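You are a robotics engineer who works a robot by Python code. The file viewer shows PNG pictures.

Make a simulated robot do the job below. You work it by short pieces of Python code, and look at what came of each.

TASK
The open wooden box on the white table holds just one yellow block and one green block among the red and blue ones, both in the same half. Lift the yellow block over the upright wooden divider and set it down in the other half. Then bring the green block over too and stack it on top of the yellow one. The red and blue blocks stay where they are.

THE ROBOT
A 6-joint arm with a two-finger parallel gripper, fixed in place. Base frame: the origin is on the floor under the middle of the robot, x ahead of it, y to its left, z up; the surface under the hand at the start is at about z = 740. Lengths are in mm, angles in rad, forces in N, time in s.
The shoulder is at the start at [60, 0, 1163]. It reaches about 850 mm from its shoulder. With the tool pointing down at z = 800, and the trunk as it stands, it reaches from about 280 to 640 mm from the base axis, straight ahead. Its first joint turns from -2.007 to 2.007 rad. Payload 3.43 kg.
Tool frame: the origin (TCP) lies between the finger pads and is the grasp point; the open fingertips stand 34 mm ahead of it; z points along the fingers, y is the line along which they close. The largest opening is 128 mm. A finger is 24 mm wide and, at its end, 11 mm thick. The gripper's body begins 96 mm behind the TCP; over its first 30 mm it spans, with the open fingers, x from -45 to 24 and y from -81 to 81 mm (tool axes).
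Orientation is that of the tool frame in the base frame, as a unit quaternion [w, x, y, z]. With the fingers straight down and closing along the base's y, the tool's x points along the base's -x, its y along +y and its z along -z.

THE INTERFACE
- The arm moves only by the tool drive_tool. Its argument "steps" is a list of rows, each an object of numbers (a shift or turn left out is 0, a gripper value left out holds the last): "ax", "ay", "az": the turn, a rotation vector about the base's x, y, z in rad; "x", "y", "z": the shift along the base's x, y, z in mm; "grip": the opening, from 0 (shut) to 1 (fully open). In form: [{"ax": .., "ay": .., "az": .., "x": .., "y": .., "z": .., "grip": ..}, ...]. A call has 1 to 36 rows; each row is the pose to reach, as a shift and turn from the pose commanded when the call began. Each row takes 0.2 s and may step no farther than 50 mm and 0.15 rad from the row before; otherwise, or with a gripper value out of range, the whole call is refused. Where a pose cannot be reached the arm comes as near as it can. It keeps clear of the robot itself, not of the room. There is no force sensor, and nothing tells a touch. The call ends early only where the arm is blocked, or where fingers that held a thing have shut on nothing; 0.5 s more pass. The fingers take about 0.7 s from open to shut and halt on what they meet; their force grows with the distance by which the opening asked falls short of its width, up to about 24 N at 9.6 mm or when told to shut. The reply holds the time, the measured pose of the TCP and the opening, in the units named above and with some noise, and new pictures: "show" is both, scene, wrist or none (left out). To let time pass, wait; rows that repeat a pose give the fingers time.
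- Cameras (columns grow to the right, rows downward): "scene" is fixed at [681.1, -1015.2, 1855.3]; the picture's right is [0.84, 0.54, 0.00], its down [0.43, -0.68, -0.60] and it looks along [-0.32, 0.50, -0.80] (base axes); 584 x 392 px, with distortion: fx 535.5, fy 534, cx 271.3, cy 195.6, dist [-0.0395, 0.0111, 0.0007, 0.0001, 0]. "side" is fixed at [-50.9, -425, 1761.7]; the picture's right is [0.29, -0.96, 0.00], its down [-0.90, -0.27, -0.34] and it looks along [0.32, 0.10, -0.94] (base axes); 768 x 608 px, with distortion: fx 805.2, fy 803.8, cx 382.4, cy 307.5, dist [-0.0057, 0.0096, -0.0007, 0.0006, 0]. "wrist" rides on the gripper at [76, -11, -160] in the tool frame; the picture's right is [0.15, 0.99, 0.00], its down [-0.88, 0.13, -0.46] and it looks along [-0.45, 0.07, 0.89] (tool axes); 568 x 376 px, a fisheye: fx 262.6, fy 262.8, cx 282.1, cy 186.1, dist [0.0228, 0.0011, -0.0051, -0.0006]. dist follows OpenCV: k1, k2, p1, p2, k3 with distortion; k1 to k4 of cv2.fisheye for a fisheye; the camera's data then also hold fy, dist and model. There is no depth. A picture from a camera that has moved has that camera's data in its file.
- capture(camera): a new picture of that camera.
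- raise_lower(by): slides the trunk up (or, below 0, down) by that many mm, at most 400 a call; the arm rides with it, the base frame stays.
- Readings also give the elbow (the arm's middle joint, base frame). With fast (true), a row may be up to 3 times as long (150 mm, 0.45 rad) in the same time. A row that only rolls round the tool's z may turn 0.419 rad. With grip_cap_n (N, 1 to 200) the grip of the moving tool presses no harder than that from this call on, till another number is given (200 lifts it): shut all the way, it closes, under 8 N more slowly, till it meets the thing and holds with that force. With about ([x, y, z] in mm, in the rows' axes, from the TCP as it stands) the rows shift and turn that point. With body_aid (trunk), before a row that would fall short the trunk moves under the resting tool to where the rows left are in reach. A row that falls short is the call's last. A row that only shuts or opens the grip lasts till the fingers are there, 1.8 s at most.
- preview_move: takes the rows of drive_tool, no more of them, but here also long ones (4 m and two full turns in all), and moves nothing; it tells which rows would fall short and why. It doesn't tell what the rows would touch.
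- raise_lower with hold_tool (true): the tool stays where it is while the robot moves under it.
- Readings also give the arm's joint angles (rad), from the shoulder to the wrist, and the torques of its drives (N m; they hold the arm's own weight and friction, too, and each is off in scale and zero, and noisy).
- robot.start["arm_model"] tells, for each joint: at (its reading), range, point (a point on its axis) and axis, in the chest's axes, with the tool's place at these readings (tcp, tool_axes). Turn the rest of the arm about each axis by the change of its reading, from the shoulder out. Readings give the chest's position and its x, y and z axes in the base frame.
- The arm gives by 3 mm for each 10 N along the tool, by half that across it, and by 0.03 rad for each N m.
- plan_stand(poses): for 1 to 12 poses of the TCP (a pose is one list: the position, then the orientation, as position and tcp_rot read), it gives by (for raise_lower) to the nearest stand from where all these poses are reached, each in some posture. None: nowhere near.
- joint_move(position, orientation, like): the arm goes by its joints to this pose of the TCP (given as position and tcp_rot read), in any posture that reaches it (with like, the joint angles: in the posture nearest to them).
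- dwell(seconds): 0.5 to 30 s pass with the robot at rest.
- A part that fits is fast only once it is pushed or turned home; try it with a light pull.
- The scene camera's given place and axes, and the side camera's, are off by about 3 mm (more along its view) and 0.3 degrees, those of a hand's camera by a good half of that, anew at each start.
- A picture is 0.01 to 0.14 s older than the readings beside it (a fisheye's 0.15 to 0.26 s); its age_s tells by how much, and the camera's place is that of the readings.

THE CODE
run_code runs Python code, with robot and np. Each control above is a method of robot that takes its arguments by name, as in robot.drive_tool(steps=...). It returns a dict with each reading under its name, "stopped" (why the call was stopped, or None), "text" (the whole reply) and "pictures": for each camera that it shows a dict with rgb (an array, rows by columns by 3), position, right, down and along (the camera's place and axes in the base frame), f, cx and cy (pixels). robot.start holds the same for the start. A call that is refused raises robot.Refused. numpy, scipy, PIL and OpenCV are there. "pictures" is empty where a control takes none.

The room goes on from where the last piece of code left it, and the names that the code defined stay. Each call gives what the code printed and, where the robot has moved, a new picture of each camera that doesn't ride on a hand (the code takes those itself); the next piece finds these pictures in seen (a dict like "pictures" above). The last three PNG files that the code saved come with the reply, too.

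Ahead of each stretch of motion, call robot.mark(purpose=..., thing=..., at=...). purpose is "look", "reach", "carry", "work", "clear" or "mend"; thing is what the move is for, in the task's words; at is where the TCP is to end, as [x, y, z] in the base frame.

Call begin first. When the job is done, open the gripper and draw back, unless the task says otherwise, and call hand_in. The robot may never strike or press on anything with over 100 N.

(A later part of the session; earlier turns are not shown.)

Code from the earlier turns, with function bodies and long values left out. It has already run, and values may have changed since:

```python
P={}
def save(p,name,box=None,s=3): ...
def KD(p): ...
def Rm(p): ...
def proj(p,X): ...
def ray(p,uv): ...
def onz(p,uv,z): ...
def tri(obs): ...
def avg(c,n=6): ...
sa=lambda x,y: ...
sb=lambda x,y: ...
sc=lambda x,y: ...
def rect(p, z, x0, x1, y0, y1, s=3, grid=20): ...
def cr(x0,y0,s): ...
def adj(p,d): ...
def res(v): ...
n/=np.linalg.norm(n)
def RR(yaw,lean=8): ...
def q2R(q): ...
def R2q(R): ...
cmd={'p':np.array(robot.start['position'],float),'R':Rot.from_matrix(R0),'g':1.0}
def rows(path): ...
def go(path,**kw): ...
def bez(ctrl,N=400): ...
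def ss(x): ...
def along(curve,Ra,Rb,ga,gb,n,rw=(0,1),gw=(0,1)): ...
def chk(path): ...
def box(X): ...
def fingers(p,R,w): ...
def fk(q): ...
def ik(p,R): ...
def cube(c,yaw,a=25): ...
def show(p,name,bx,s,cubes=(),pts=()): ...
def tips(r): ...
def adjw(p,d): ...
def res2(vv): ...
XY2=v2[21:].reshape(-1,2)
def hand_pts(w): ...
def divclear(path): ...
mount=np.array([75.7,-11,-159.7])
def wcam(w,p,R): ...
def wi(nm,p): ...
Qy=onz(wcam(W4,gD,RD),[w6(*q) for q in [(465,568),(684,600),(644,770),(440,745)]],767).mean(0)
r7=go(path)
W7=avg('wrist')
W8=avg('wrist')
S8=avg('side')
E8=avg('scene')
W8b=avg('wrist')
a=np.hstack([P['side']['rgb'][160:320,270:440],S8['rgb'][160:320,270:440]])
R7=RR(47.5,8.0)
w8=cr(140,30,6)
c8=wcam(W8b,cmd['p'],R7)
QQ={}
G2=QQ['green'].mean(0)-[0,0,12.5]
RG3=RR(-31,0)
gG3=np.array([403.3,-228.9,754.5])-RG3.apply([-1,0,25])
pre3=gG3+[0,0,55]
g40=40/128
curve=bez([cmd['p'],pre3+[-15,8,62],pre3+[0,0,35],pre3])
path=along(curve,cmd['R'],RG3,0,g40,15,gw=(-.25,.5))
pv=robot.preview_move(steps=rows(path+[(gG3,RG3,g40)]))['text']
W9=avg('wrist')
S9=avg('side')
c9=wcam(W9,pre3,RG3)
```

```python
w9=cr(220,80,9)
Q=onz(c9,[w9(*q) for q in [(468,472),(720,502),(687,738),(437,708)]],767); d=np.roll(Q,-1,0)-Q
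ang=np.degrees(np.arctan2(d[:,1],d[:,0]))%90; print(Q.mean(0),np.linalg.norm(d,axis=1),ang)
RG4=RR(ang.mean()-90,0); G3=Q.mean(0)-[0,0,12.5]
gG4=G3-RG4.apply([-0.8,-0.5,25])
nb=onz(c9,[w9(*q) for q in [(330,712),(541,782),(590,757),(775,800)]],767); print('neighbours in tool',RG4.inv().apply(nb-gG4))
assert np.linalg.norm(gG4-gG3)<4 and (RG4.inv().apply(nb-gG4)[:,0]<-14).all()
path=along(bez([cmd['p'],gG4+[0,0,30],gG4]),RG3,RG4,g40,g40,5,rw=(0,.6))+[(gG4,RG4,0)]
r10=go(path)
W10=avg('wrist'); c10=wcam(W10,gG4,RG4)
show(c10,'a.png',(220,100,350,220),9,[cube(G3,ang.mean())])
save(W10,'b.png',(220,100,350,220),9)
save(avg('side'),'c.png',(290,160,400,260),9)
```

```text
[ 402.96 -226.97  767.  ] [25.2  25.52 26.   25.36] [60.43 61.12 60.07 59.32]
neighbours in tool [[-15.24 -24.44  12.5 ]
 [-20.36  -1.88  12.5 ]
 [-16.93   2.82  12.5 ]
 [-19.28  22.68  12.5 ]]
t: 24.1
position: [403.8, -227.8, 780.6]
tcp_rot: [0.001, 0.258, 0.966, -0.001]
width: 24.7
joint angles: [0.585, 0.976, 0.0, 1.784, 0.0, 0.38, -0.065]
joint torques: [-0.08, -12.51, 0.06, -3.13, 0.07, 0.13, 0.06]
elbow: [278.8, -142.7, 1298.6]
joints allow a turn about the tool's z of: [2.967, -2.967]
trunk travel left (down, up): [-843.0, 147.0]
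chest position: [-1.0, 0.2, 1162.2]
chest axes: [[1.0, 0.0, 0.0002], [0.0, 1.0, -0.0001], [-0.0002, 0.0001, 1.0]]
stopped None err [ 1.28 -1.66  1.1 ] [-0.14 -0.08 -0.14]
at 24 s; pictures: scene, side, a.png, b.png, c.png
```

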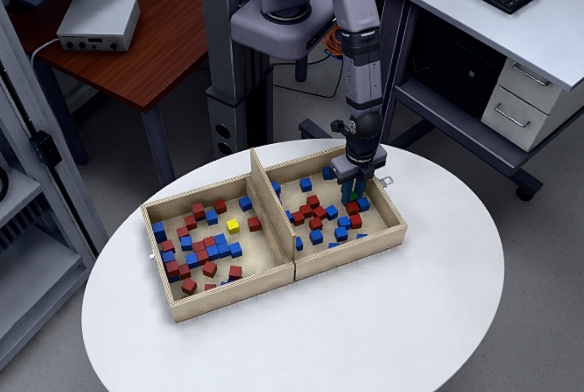

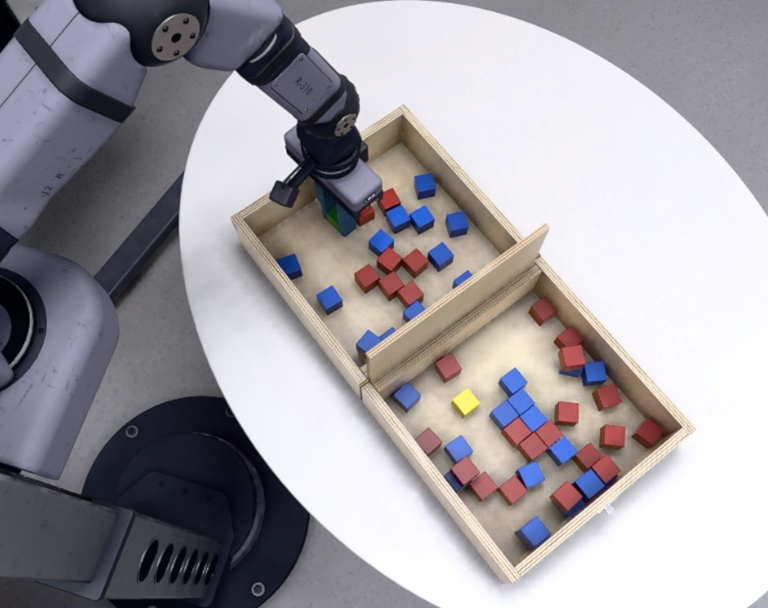

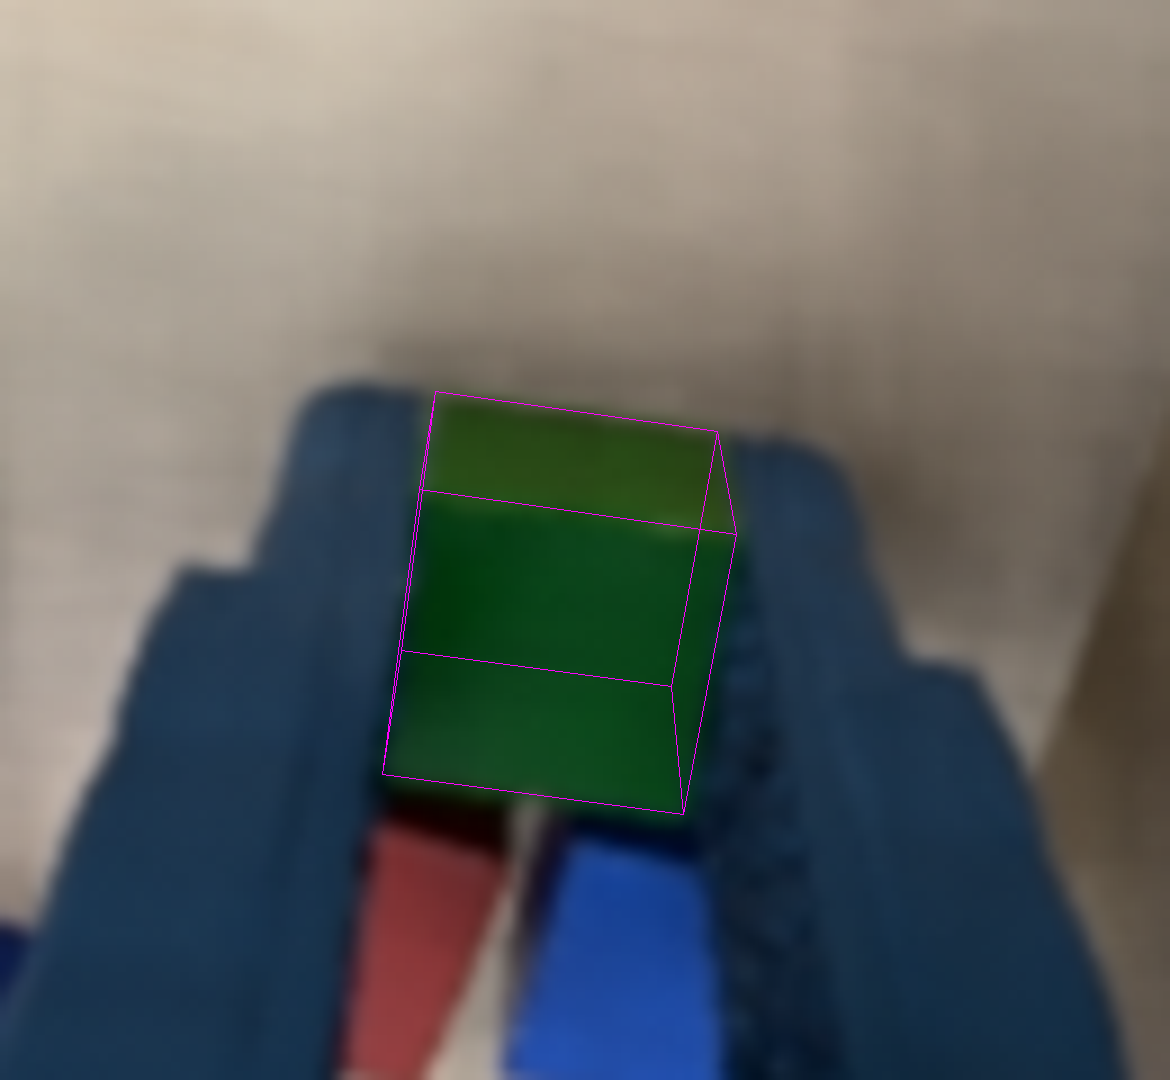

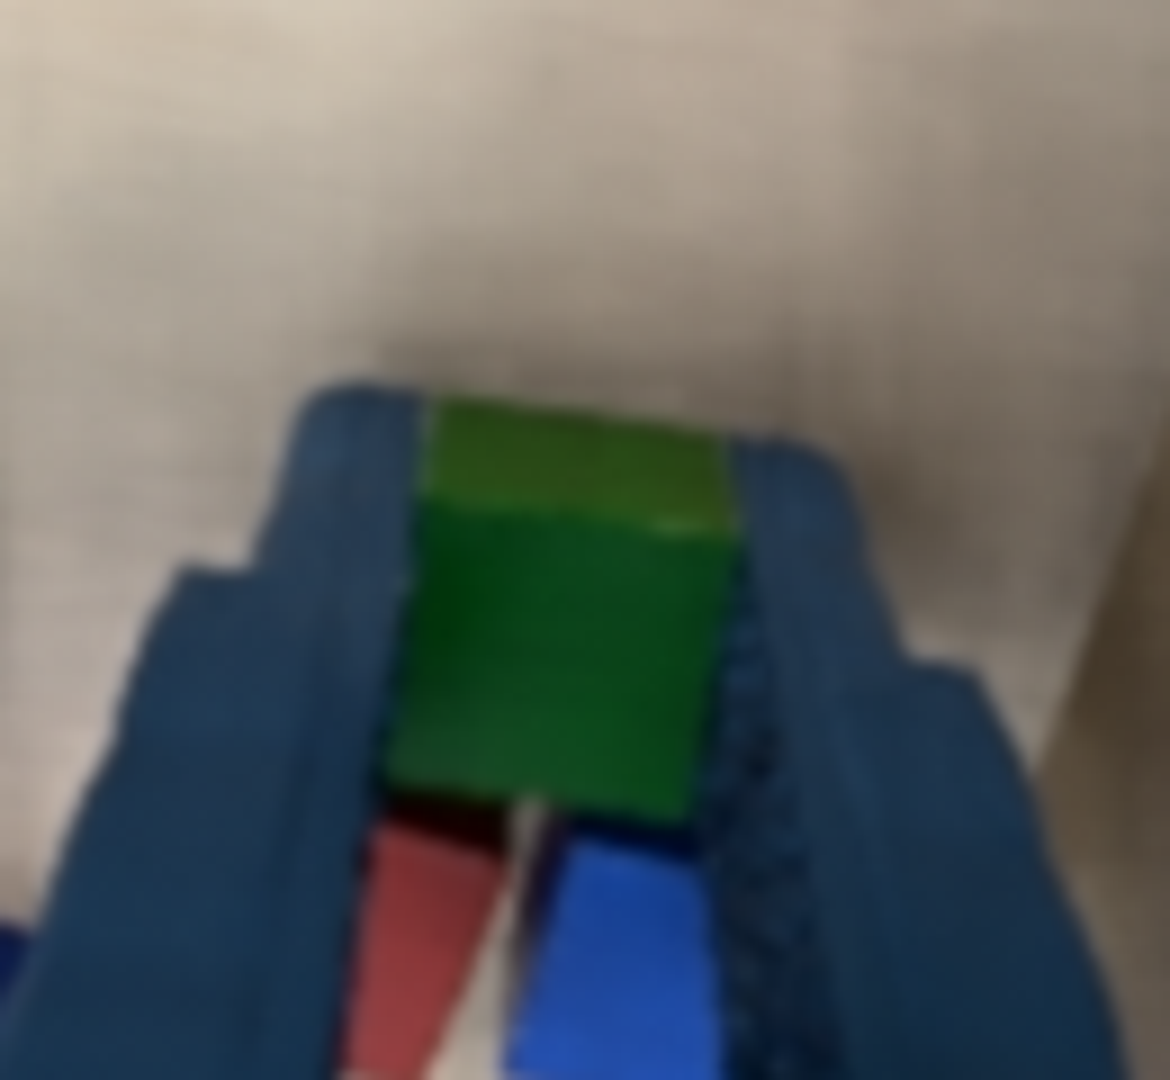

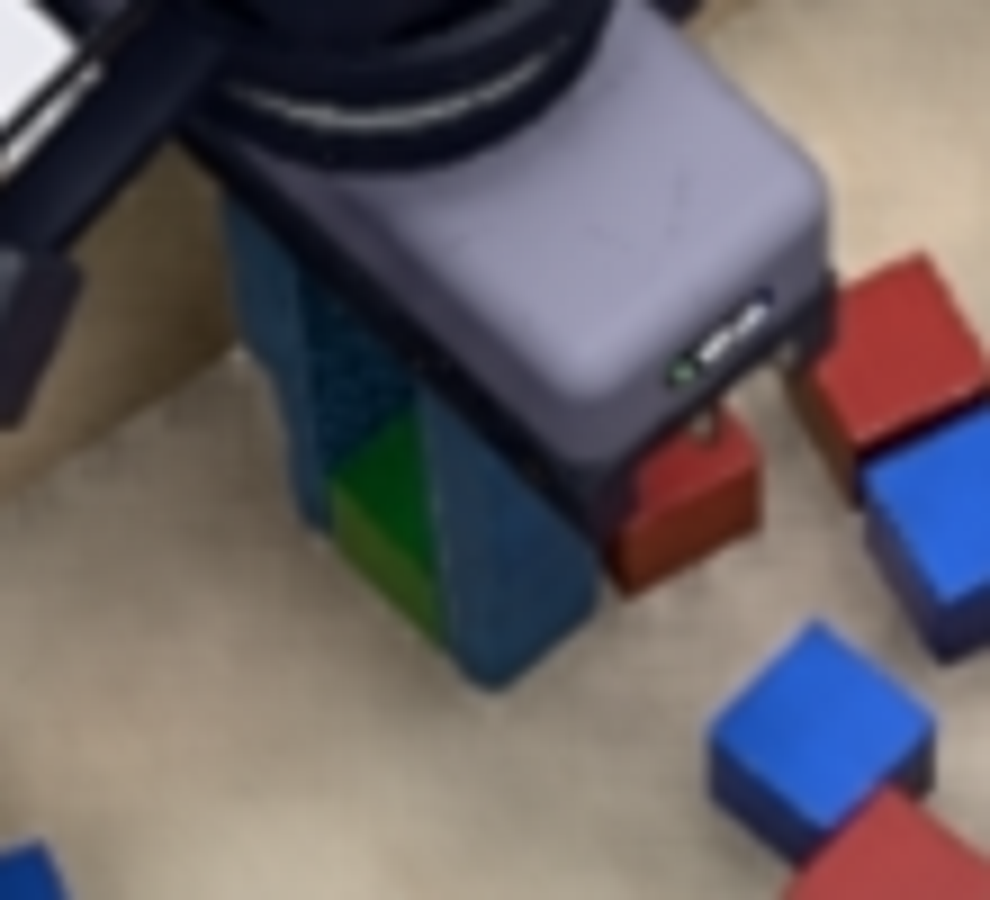

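```python
RS=RR(53.7,0); offG=np.array([-1.4,-0.3,25])
gS=np.array([*Qy[:2],779.7])-RS.apply(offG); hov=gS+[0,0,10]
curve=bez([gG4,gG4+[-8,3,230],[335,-320,1060],gS+[-8,-11,315],gS+[-6,-8,170],hov+[0,0,50],hov])
path=along(curve,RG4,RS,0,0,27,rw=(.08,.7)); chk(path); dc=divclear(path); print(dc)
if min(dc)<28:
    curve=bez([gG4,gG4+[-8,3,230],[345,-305,1100],gS+[-8,-11,380],gS+[-6,-8,220],hov+[0,0,70],hov])
    path=along(curve,RG4,RS,0,0,27,rw=(.08,.7)); chk(path); dc=divclear(path); print(dc)
print(box(np.array([p for p,_,_ in path])).round().tolist())
pv=robot.preview_move(steps=rows(path))['text']; print(pv)
assert min(dc)>=28 and pv.startswith('every row')
robot.mark(purpose='carry',thing='green block',at=[float(x) for x in gS])
r11=go(path)
W11=avg('wrist'); E11=avg('scene'); c11=wcam(W11,hov,RS)
show(c11,'a.png',(220,100,350,220),9,[cube([*Qy[:2],754.5],53.7),cube([*Qy[:2],789.7],53.7)])
save(W11,'b.png',(220,100,350,220),9)
save(E11,'c.png',(200,190,270,260),12)
```

```text
n 27 max step 35.51575296056883 max turn 0.13047052103745704
[133, 132, 132, 131, 129, 128, 128, 132, 140, 127, 108, 91, 79, 73, 71, 62, 52, 50, 52, 61, 66, 62, 47, 39, 37, 37, 37]
[[113.0, 50.0, 782.0], [113.0, 50.0, 790.0], [113.0, 51.0, 801.0], [112.0, 52.0, 817.0], [112.0, 54.0, 837.0], [111.0, 58.0, 860.0], [111.0, 65.0, 885.0], [110.0, 75.0, 912.0], [109.0, 89.0, 939.0], [108.0, 107.0, 965.0], [107.0, 131.0, 989.0], [106.0, 159.0, 1010.0], [104.0, 191.0, 1025.0], [101.0, 226.0, 1033.0], [99.0, 261.0, 1034.0], [96.0, 294.0, 1024.0], [93.0, 321.0, 1004.0], [91.0, 340.0, 978.0], [90.0, 351.0, 949.0], [89.0, 356.0, 921.0], [89.0, 359.0, 896.0], [89.0, 359.0, 872.0], [88.0, 359.0, 853.0], [88.0, 359.0, 837.0], [88.0, 358.0, 825.0], [88.0, 358.0, 817.0], [88.0, 358.0, 815.0]]
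every row is in reach
t: 30.0
position: [199.8, -461.2, 815.4]
tcp_rot: [0.003, -0.451, 0.893, -0.001]
width: 24.7
joint angles: [1.278, 1.021, 0.0, 1.478, 0.007, 0.642, -2.22]
joint torques: [0.19, -15.37, 0.64, -4.87, 0.03, -0.03, 0.02]
elbow: [139.1, -258.3, 1289.0]
joints allow a turn about the tool's z of: [5.236, -0.698]
trunk travel left (down, up): [-843.0, 147.0]
chest position: [-0.8, 0.1, 1162.2]
chest axes: [[1.0, 0.0, 0.0], [0.0, 1.0, 0.0], [0.0, 0.0, 1.0]]
stopped None err [-0.23 -1.66  0.7 ] [ 0.05 -0.36 -0.11]
at 30 s; pictures: scene, side, a.png, b.png, c.png
```

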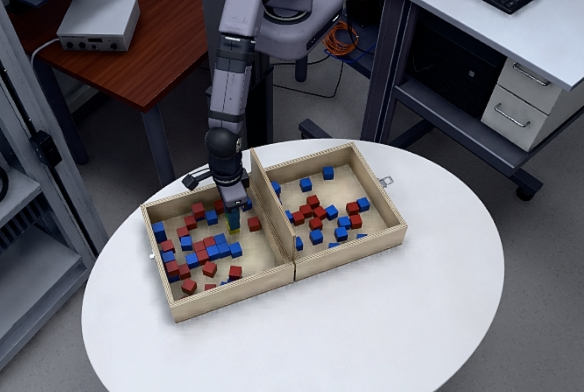

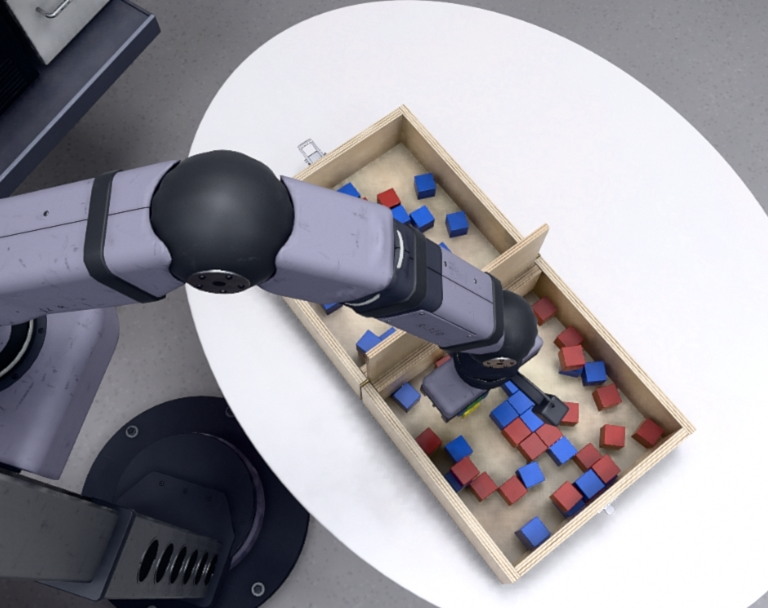

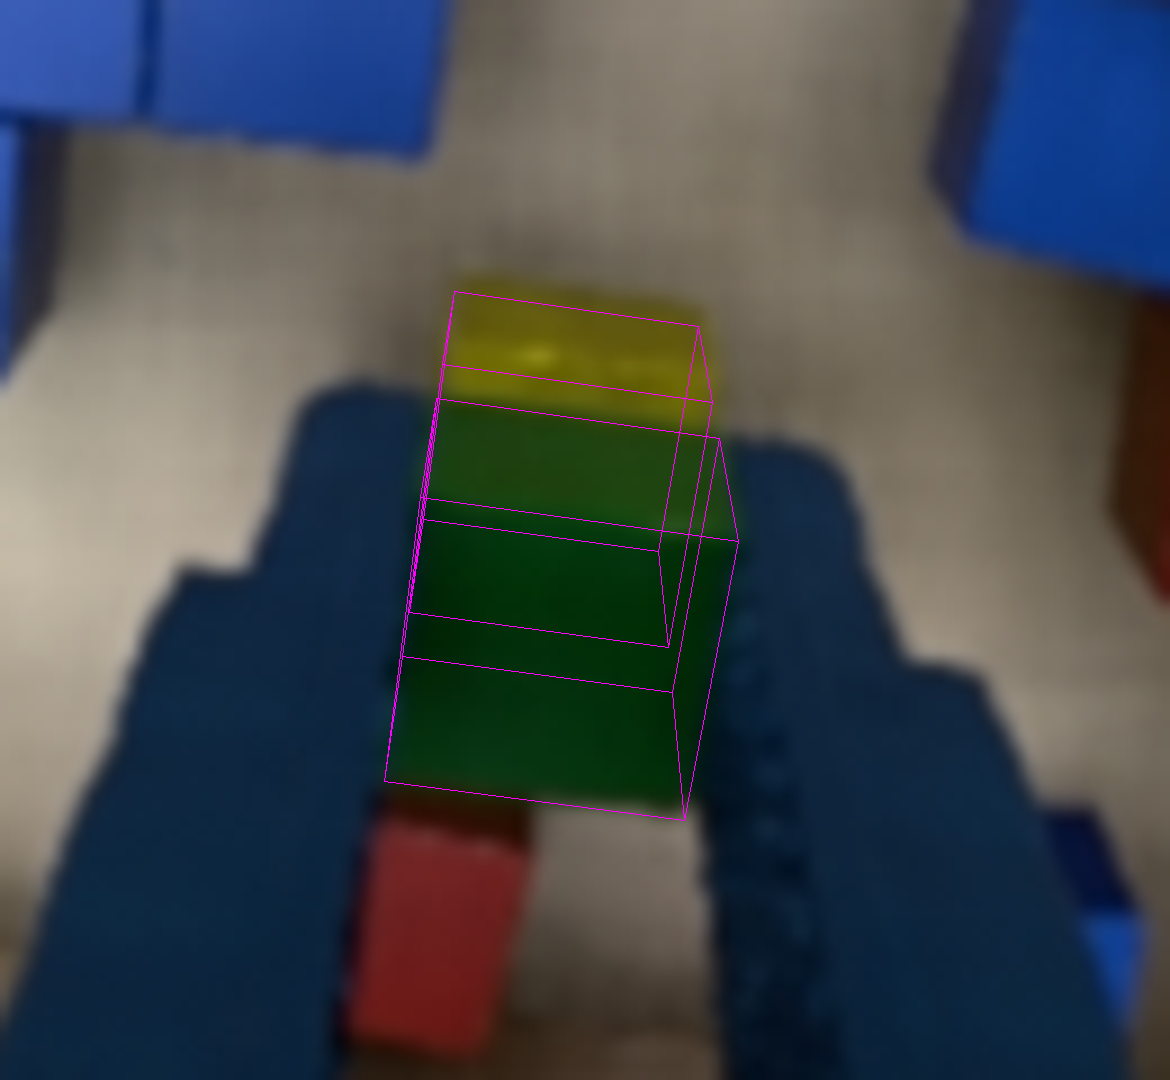

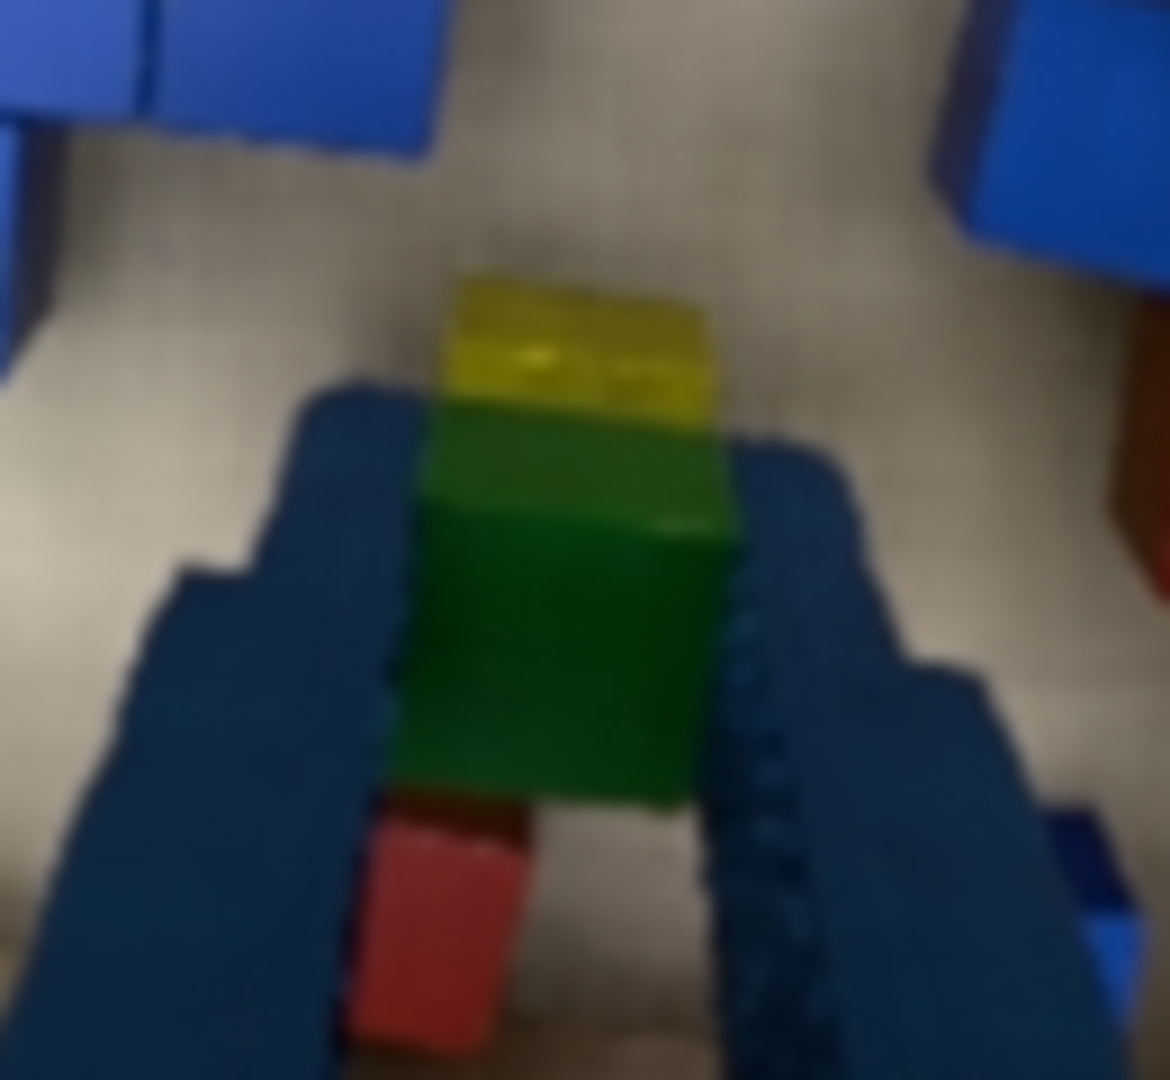

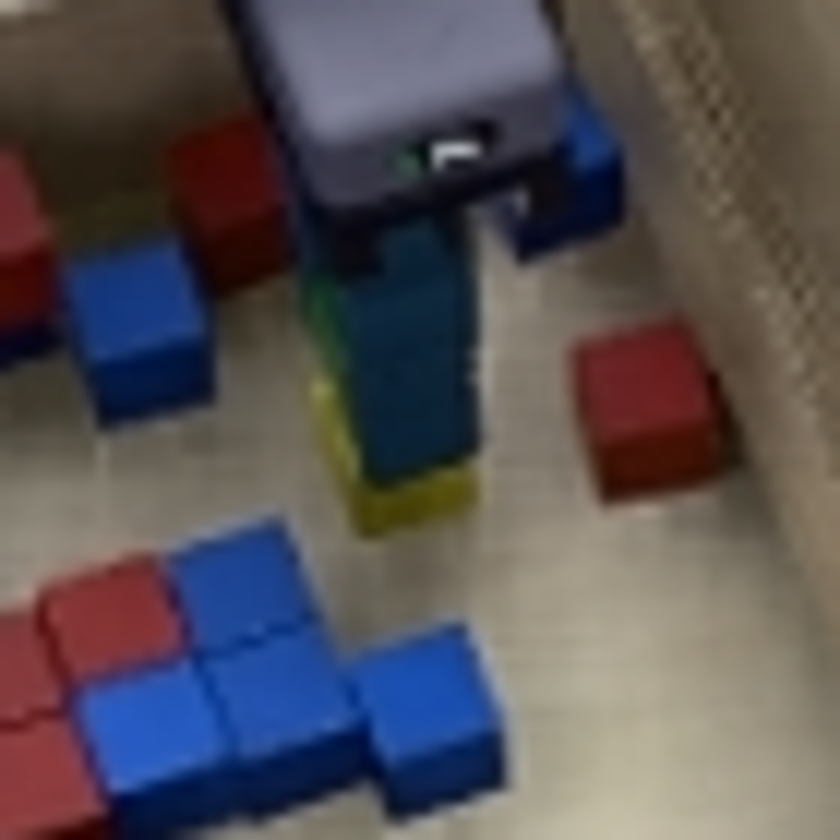

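```python
ey=onz(c11,[w9(446,342),w9(717,380)],767).mean(0); eg=onz(c11,[w9(420,494),w9(742,539)],802.2).mean(0)
print(RS.inv().apply(ey-eg))
gS=np.r_[gS[:2]+(ey-eg)[:2],gS[2]-0.1]
robot.mark(purpose='carry',thing='green block',at=[float(x) for x in gS])
r12=go(along(bez([hov,gS+[0,0,6],gS]),RS,RS,0,0,3))
W12=avg('wrist'); E12=avg('scene')
save(W12,'b.png',(220,100,350,220),9)
save(E12,'c.png',(200,190,270,260),12)
```

```text
[ 4.14 -0.36 35.2 ]
t: 30.9
position: [199.0, -464.0, 806.5]
tcp_rot: [0.002, -0.451, 0.893, -0.001]
width: 24.7
joint angles: [1.283, 1.051, 0.0, 1.452, 0.005, 0.637, -2.224]
joint torques: [0.56, -14.42, 0.27, -4.48, 0.01, 0.05, 0.05]
elbow: [136.8, -264.4, 1278.1]
joints allow a turn about the tool's z of: [5.236, -0.698]
trunk travel left (down, up): [-843.0, 147.0]
chest position: [-0.9, 0.3, 1162.2]
chest axes: [[1.0, 0.0, 0.0001], [0.0, 1.0, -0.0002], [-0.0001, 0.0002, 1.0]]
stopped None err [ 1.13 -0.91  1.9 ] [ 0.   -0.26 -0.11]
at 31 s; pictures: scene, side, b.png, c.png
```

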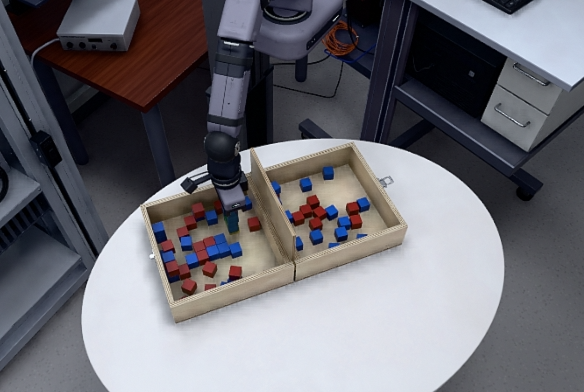

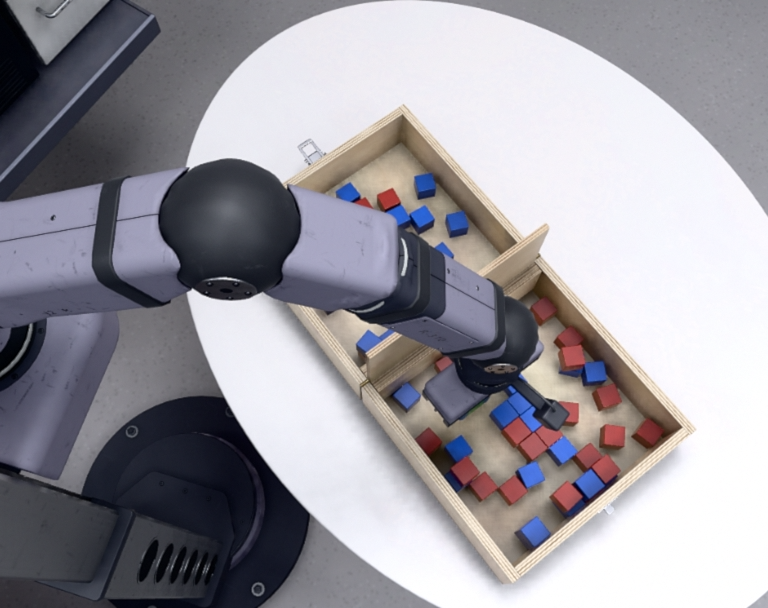

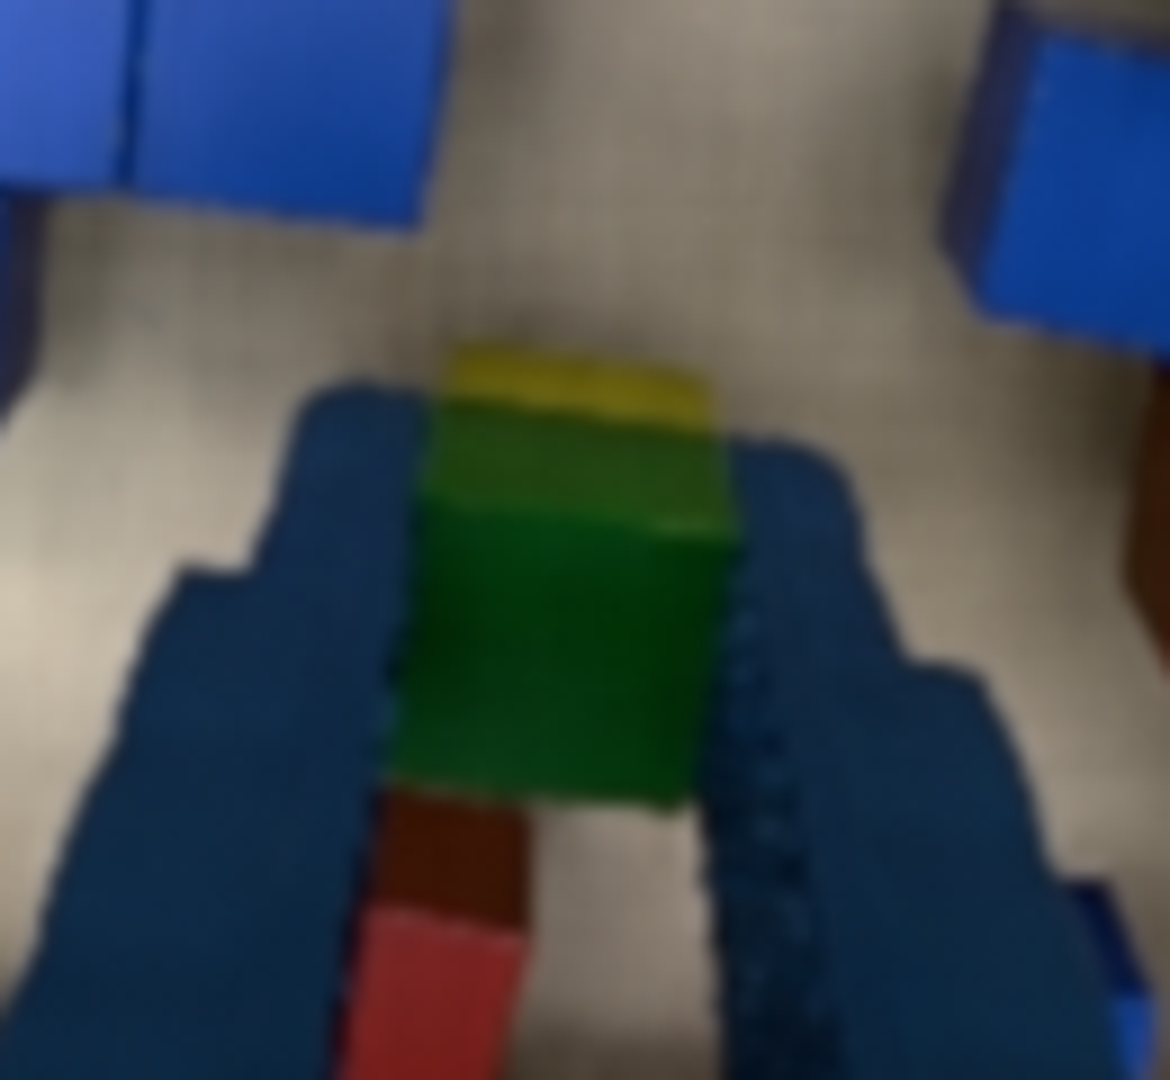

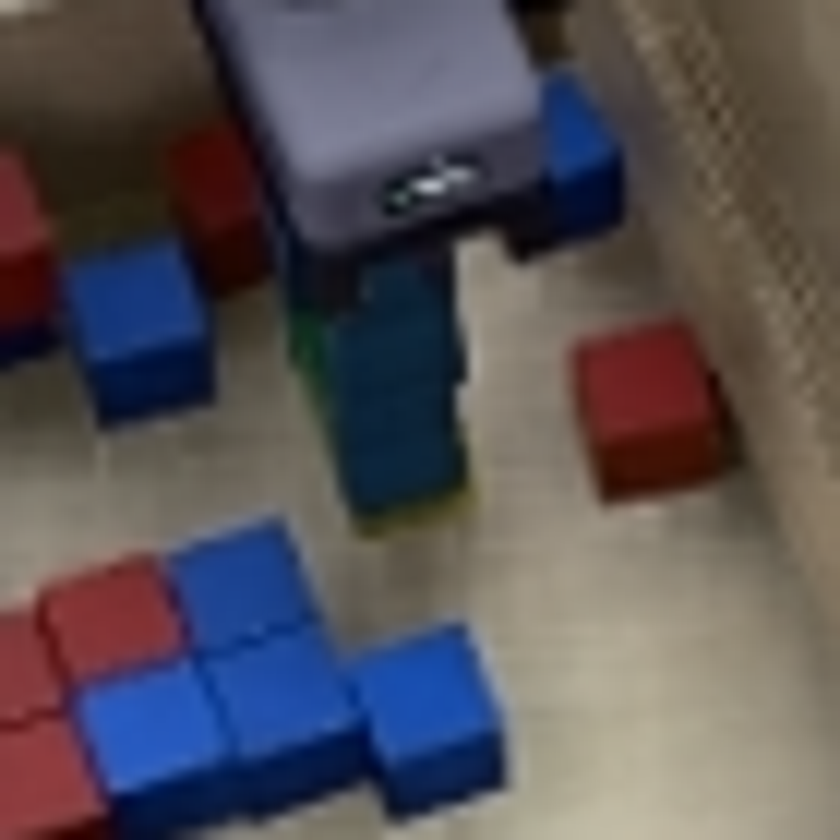

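```python
w9b=cr(220,100,9); c12=wcam(W12,gS,RS)
ey=onz(c12,[w9b(449,338),w9b(713,374)],742).mean(0); eg=onz(c12,[w9b(420,494),w9b(742,539)],792).mean(0)
o=RS.inv().apply(ey-eg)[:2]; print('offset',o); assert np.linalg.norm(o)<3.5
up=gS+np.r_[n*10,215]
robot.mark(purpose='clear',thing='green block',at=[float(x) for x in up])
g44=44/128
path=[(gS,RS,g44)]+along(bez([gS,gS+[0,0,110],up]),RS,RS,g44,1,9,gw=(.25,.9)); chk(path); print(divclear(path))
r13=go(path)
W13=avg('wrist'); E13=avg('scene'); S13=avg('side')
save(W13,'a.png',(150,0,420,220),5)
save(np.vstack([P['scene']['rgb'][135:325,130:420],E13['rgb'][135:325,130:420]]),'b.png',None,4)
save(E13,'c.png',(200,190,270,260),12)
```

```text
offset [-2.06  0.61]
n 10 max step 35.73750783549871 max turn 0.0
[41, 41, 41, 42, 55, 74, 75, 77, 85, 95]
t: 33.6
position: [192.1, -470.8, 1020.2]
tcp_rot: [0.0, -0.452, 0.892, -0.002]
width: 128.2
joint angles: [1.297, 0.634, 0.0, 1.419, 0.0, 1.084, -2.234]
joint torques: [0.04, -13.86, 0.23, -6.63, -0.05, 0.16, 0.05]
elbow: [115.3, -196.4, 1382.7]
joints allow a turn about the tool's z of: [5.236, -0.698]
trunk travel left (down, up): [-843.0, 147.0]
chest position: [-0.9, 0.3, 1162.2]
chest axes: [[1.0, 0.0, 0.0001], [0.0, 1.0, -0.0002], [-0.0001, 0.0002, 1.0]]
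stopped None err [0.11 0.39 0.6 ] [-0.2  -0.1   0.05]
at 34 s; pictures: scene, side, a.png, b.png, c.png
```

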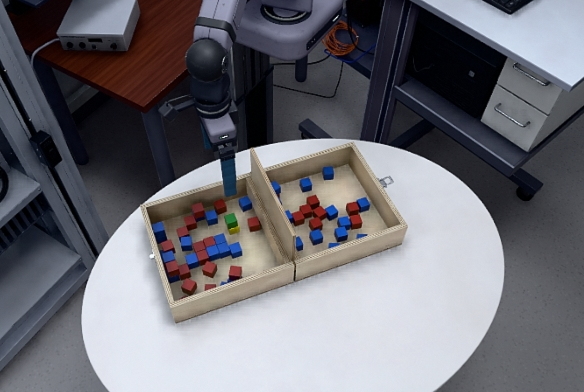

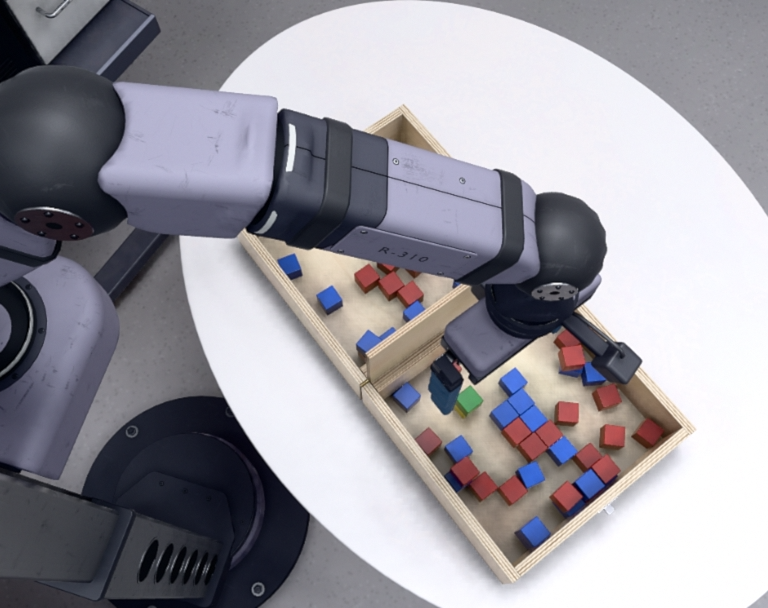

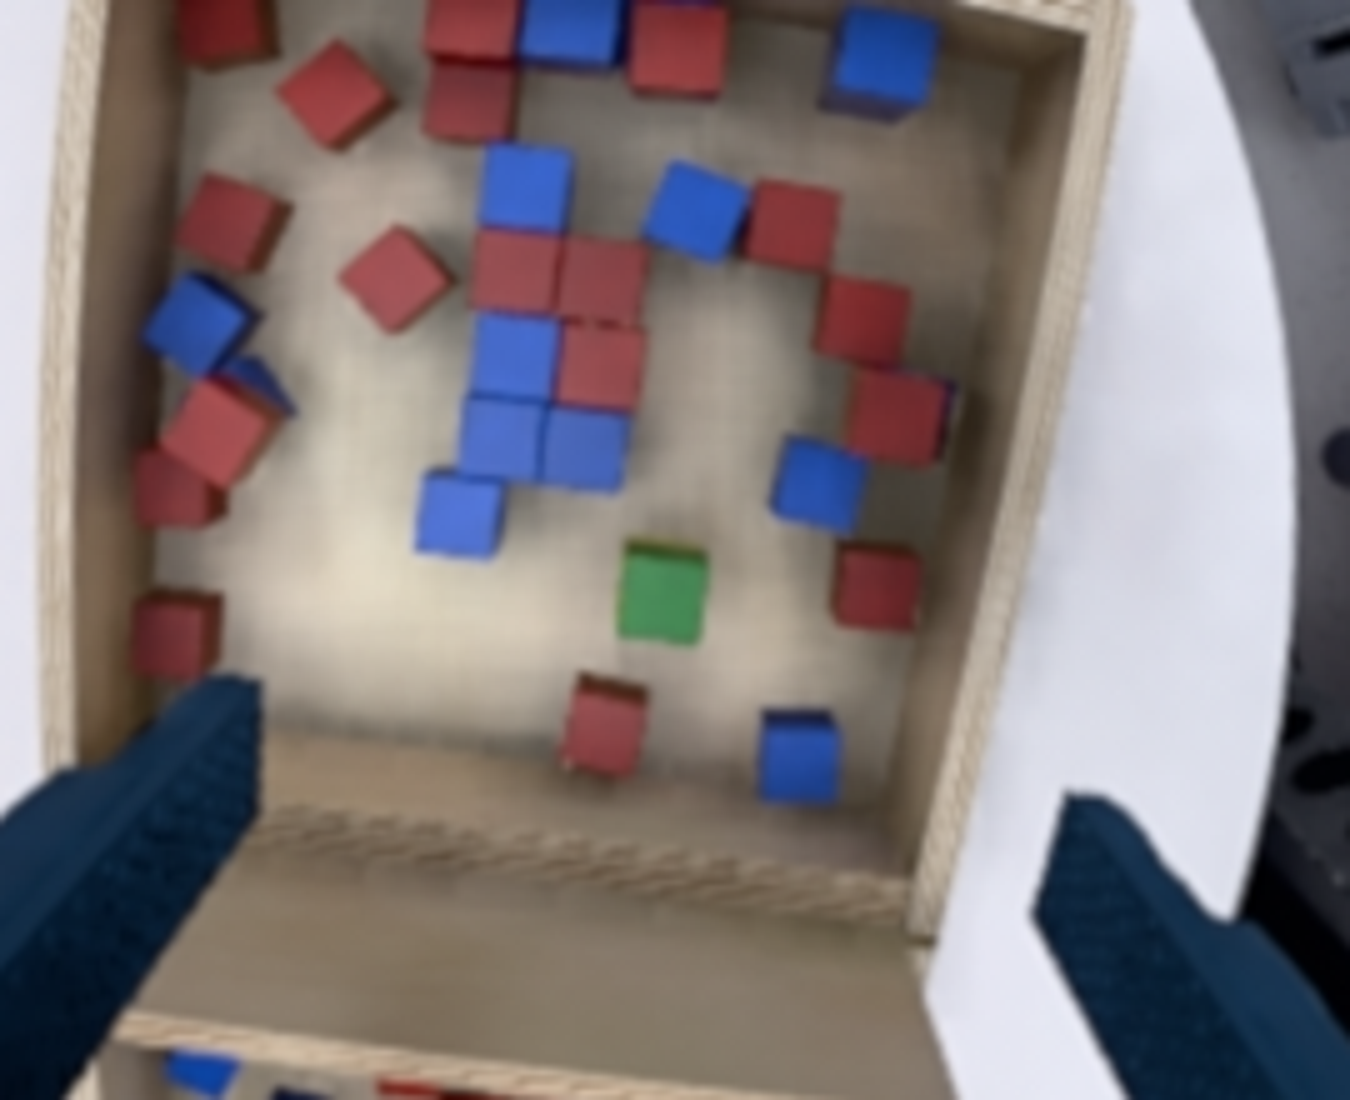

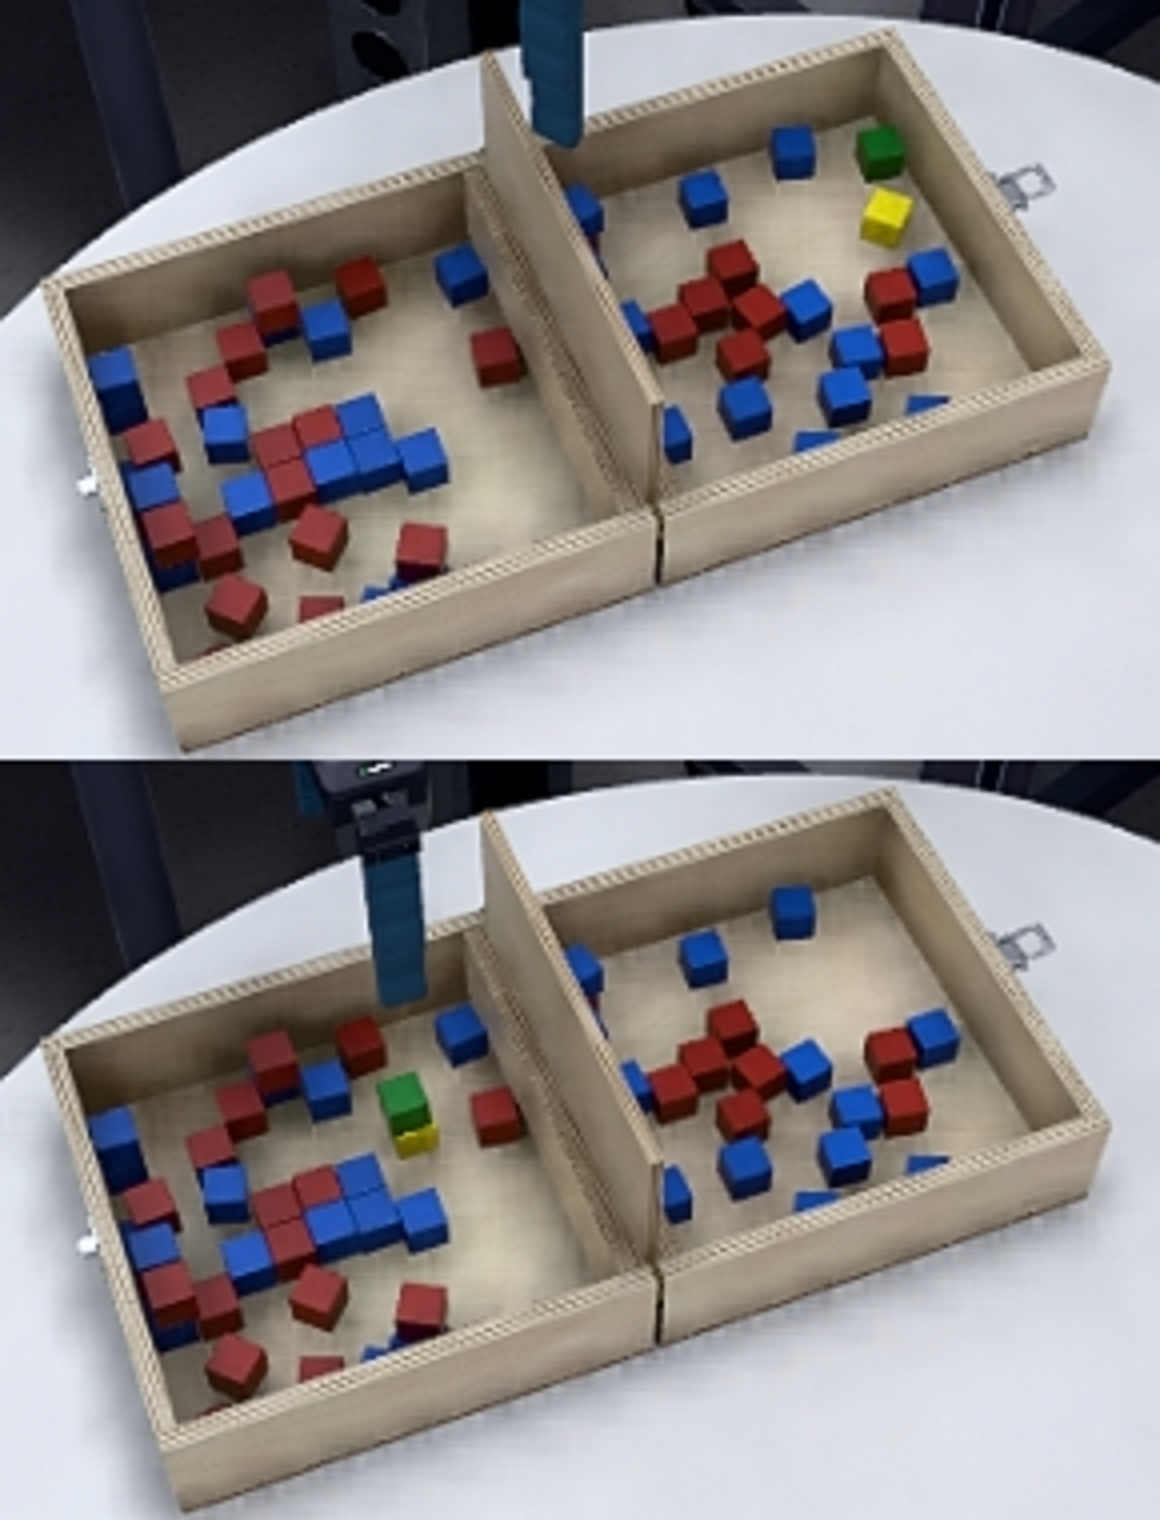

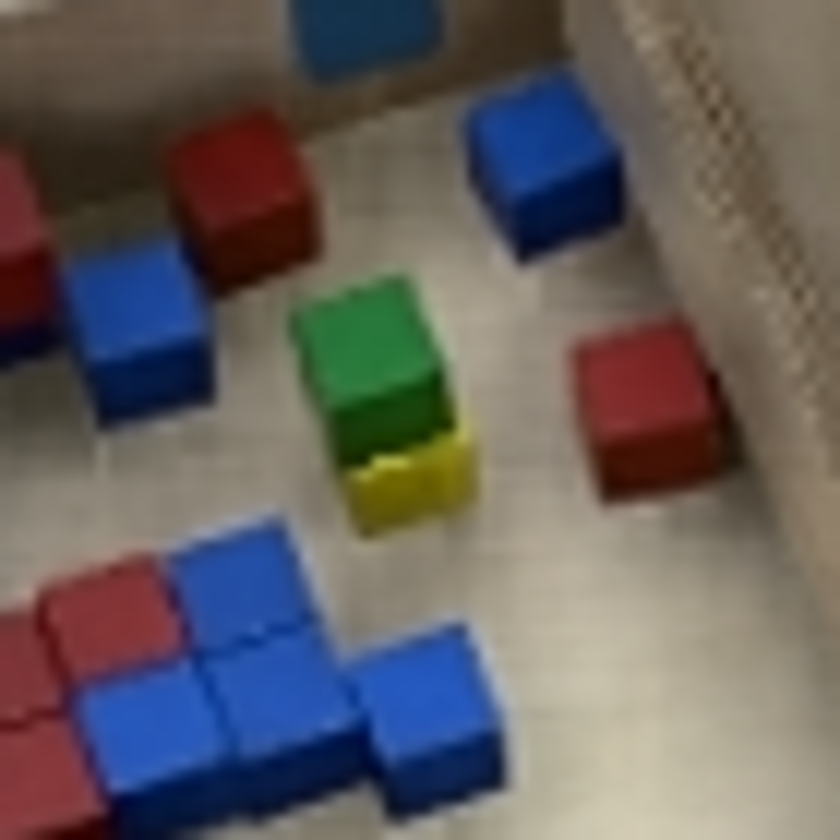

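Request:
hand_in()

```text
Handed in.
```

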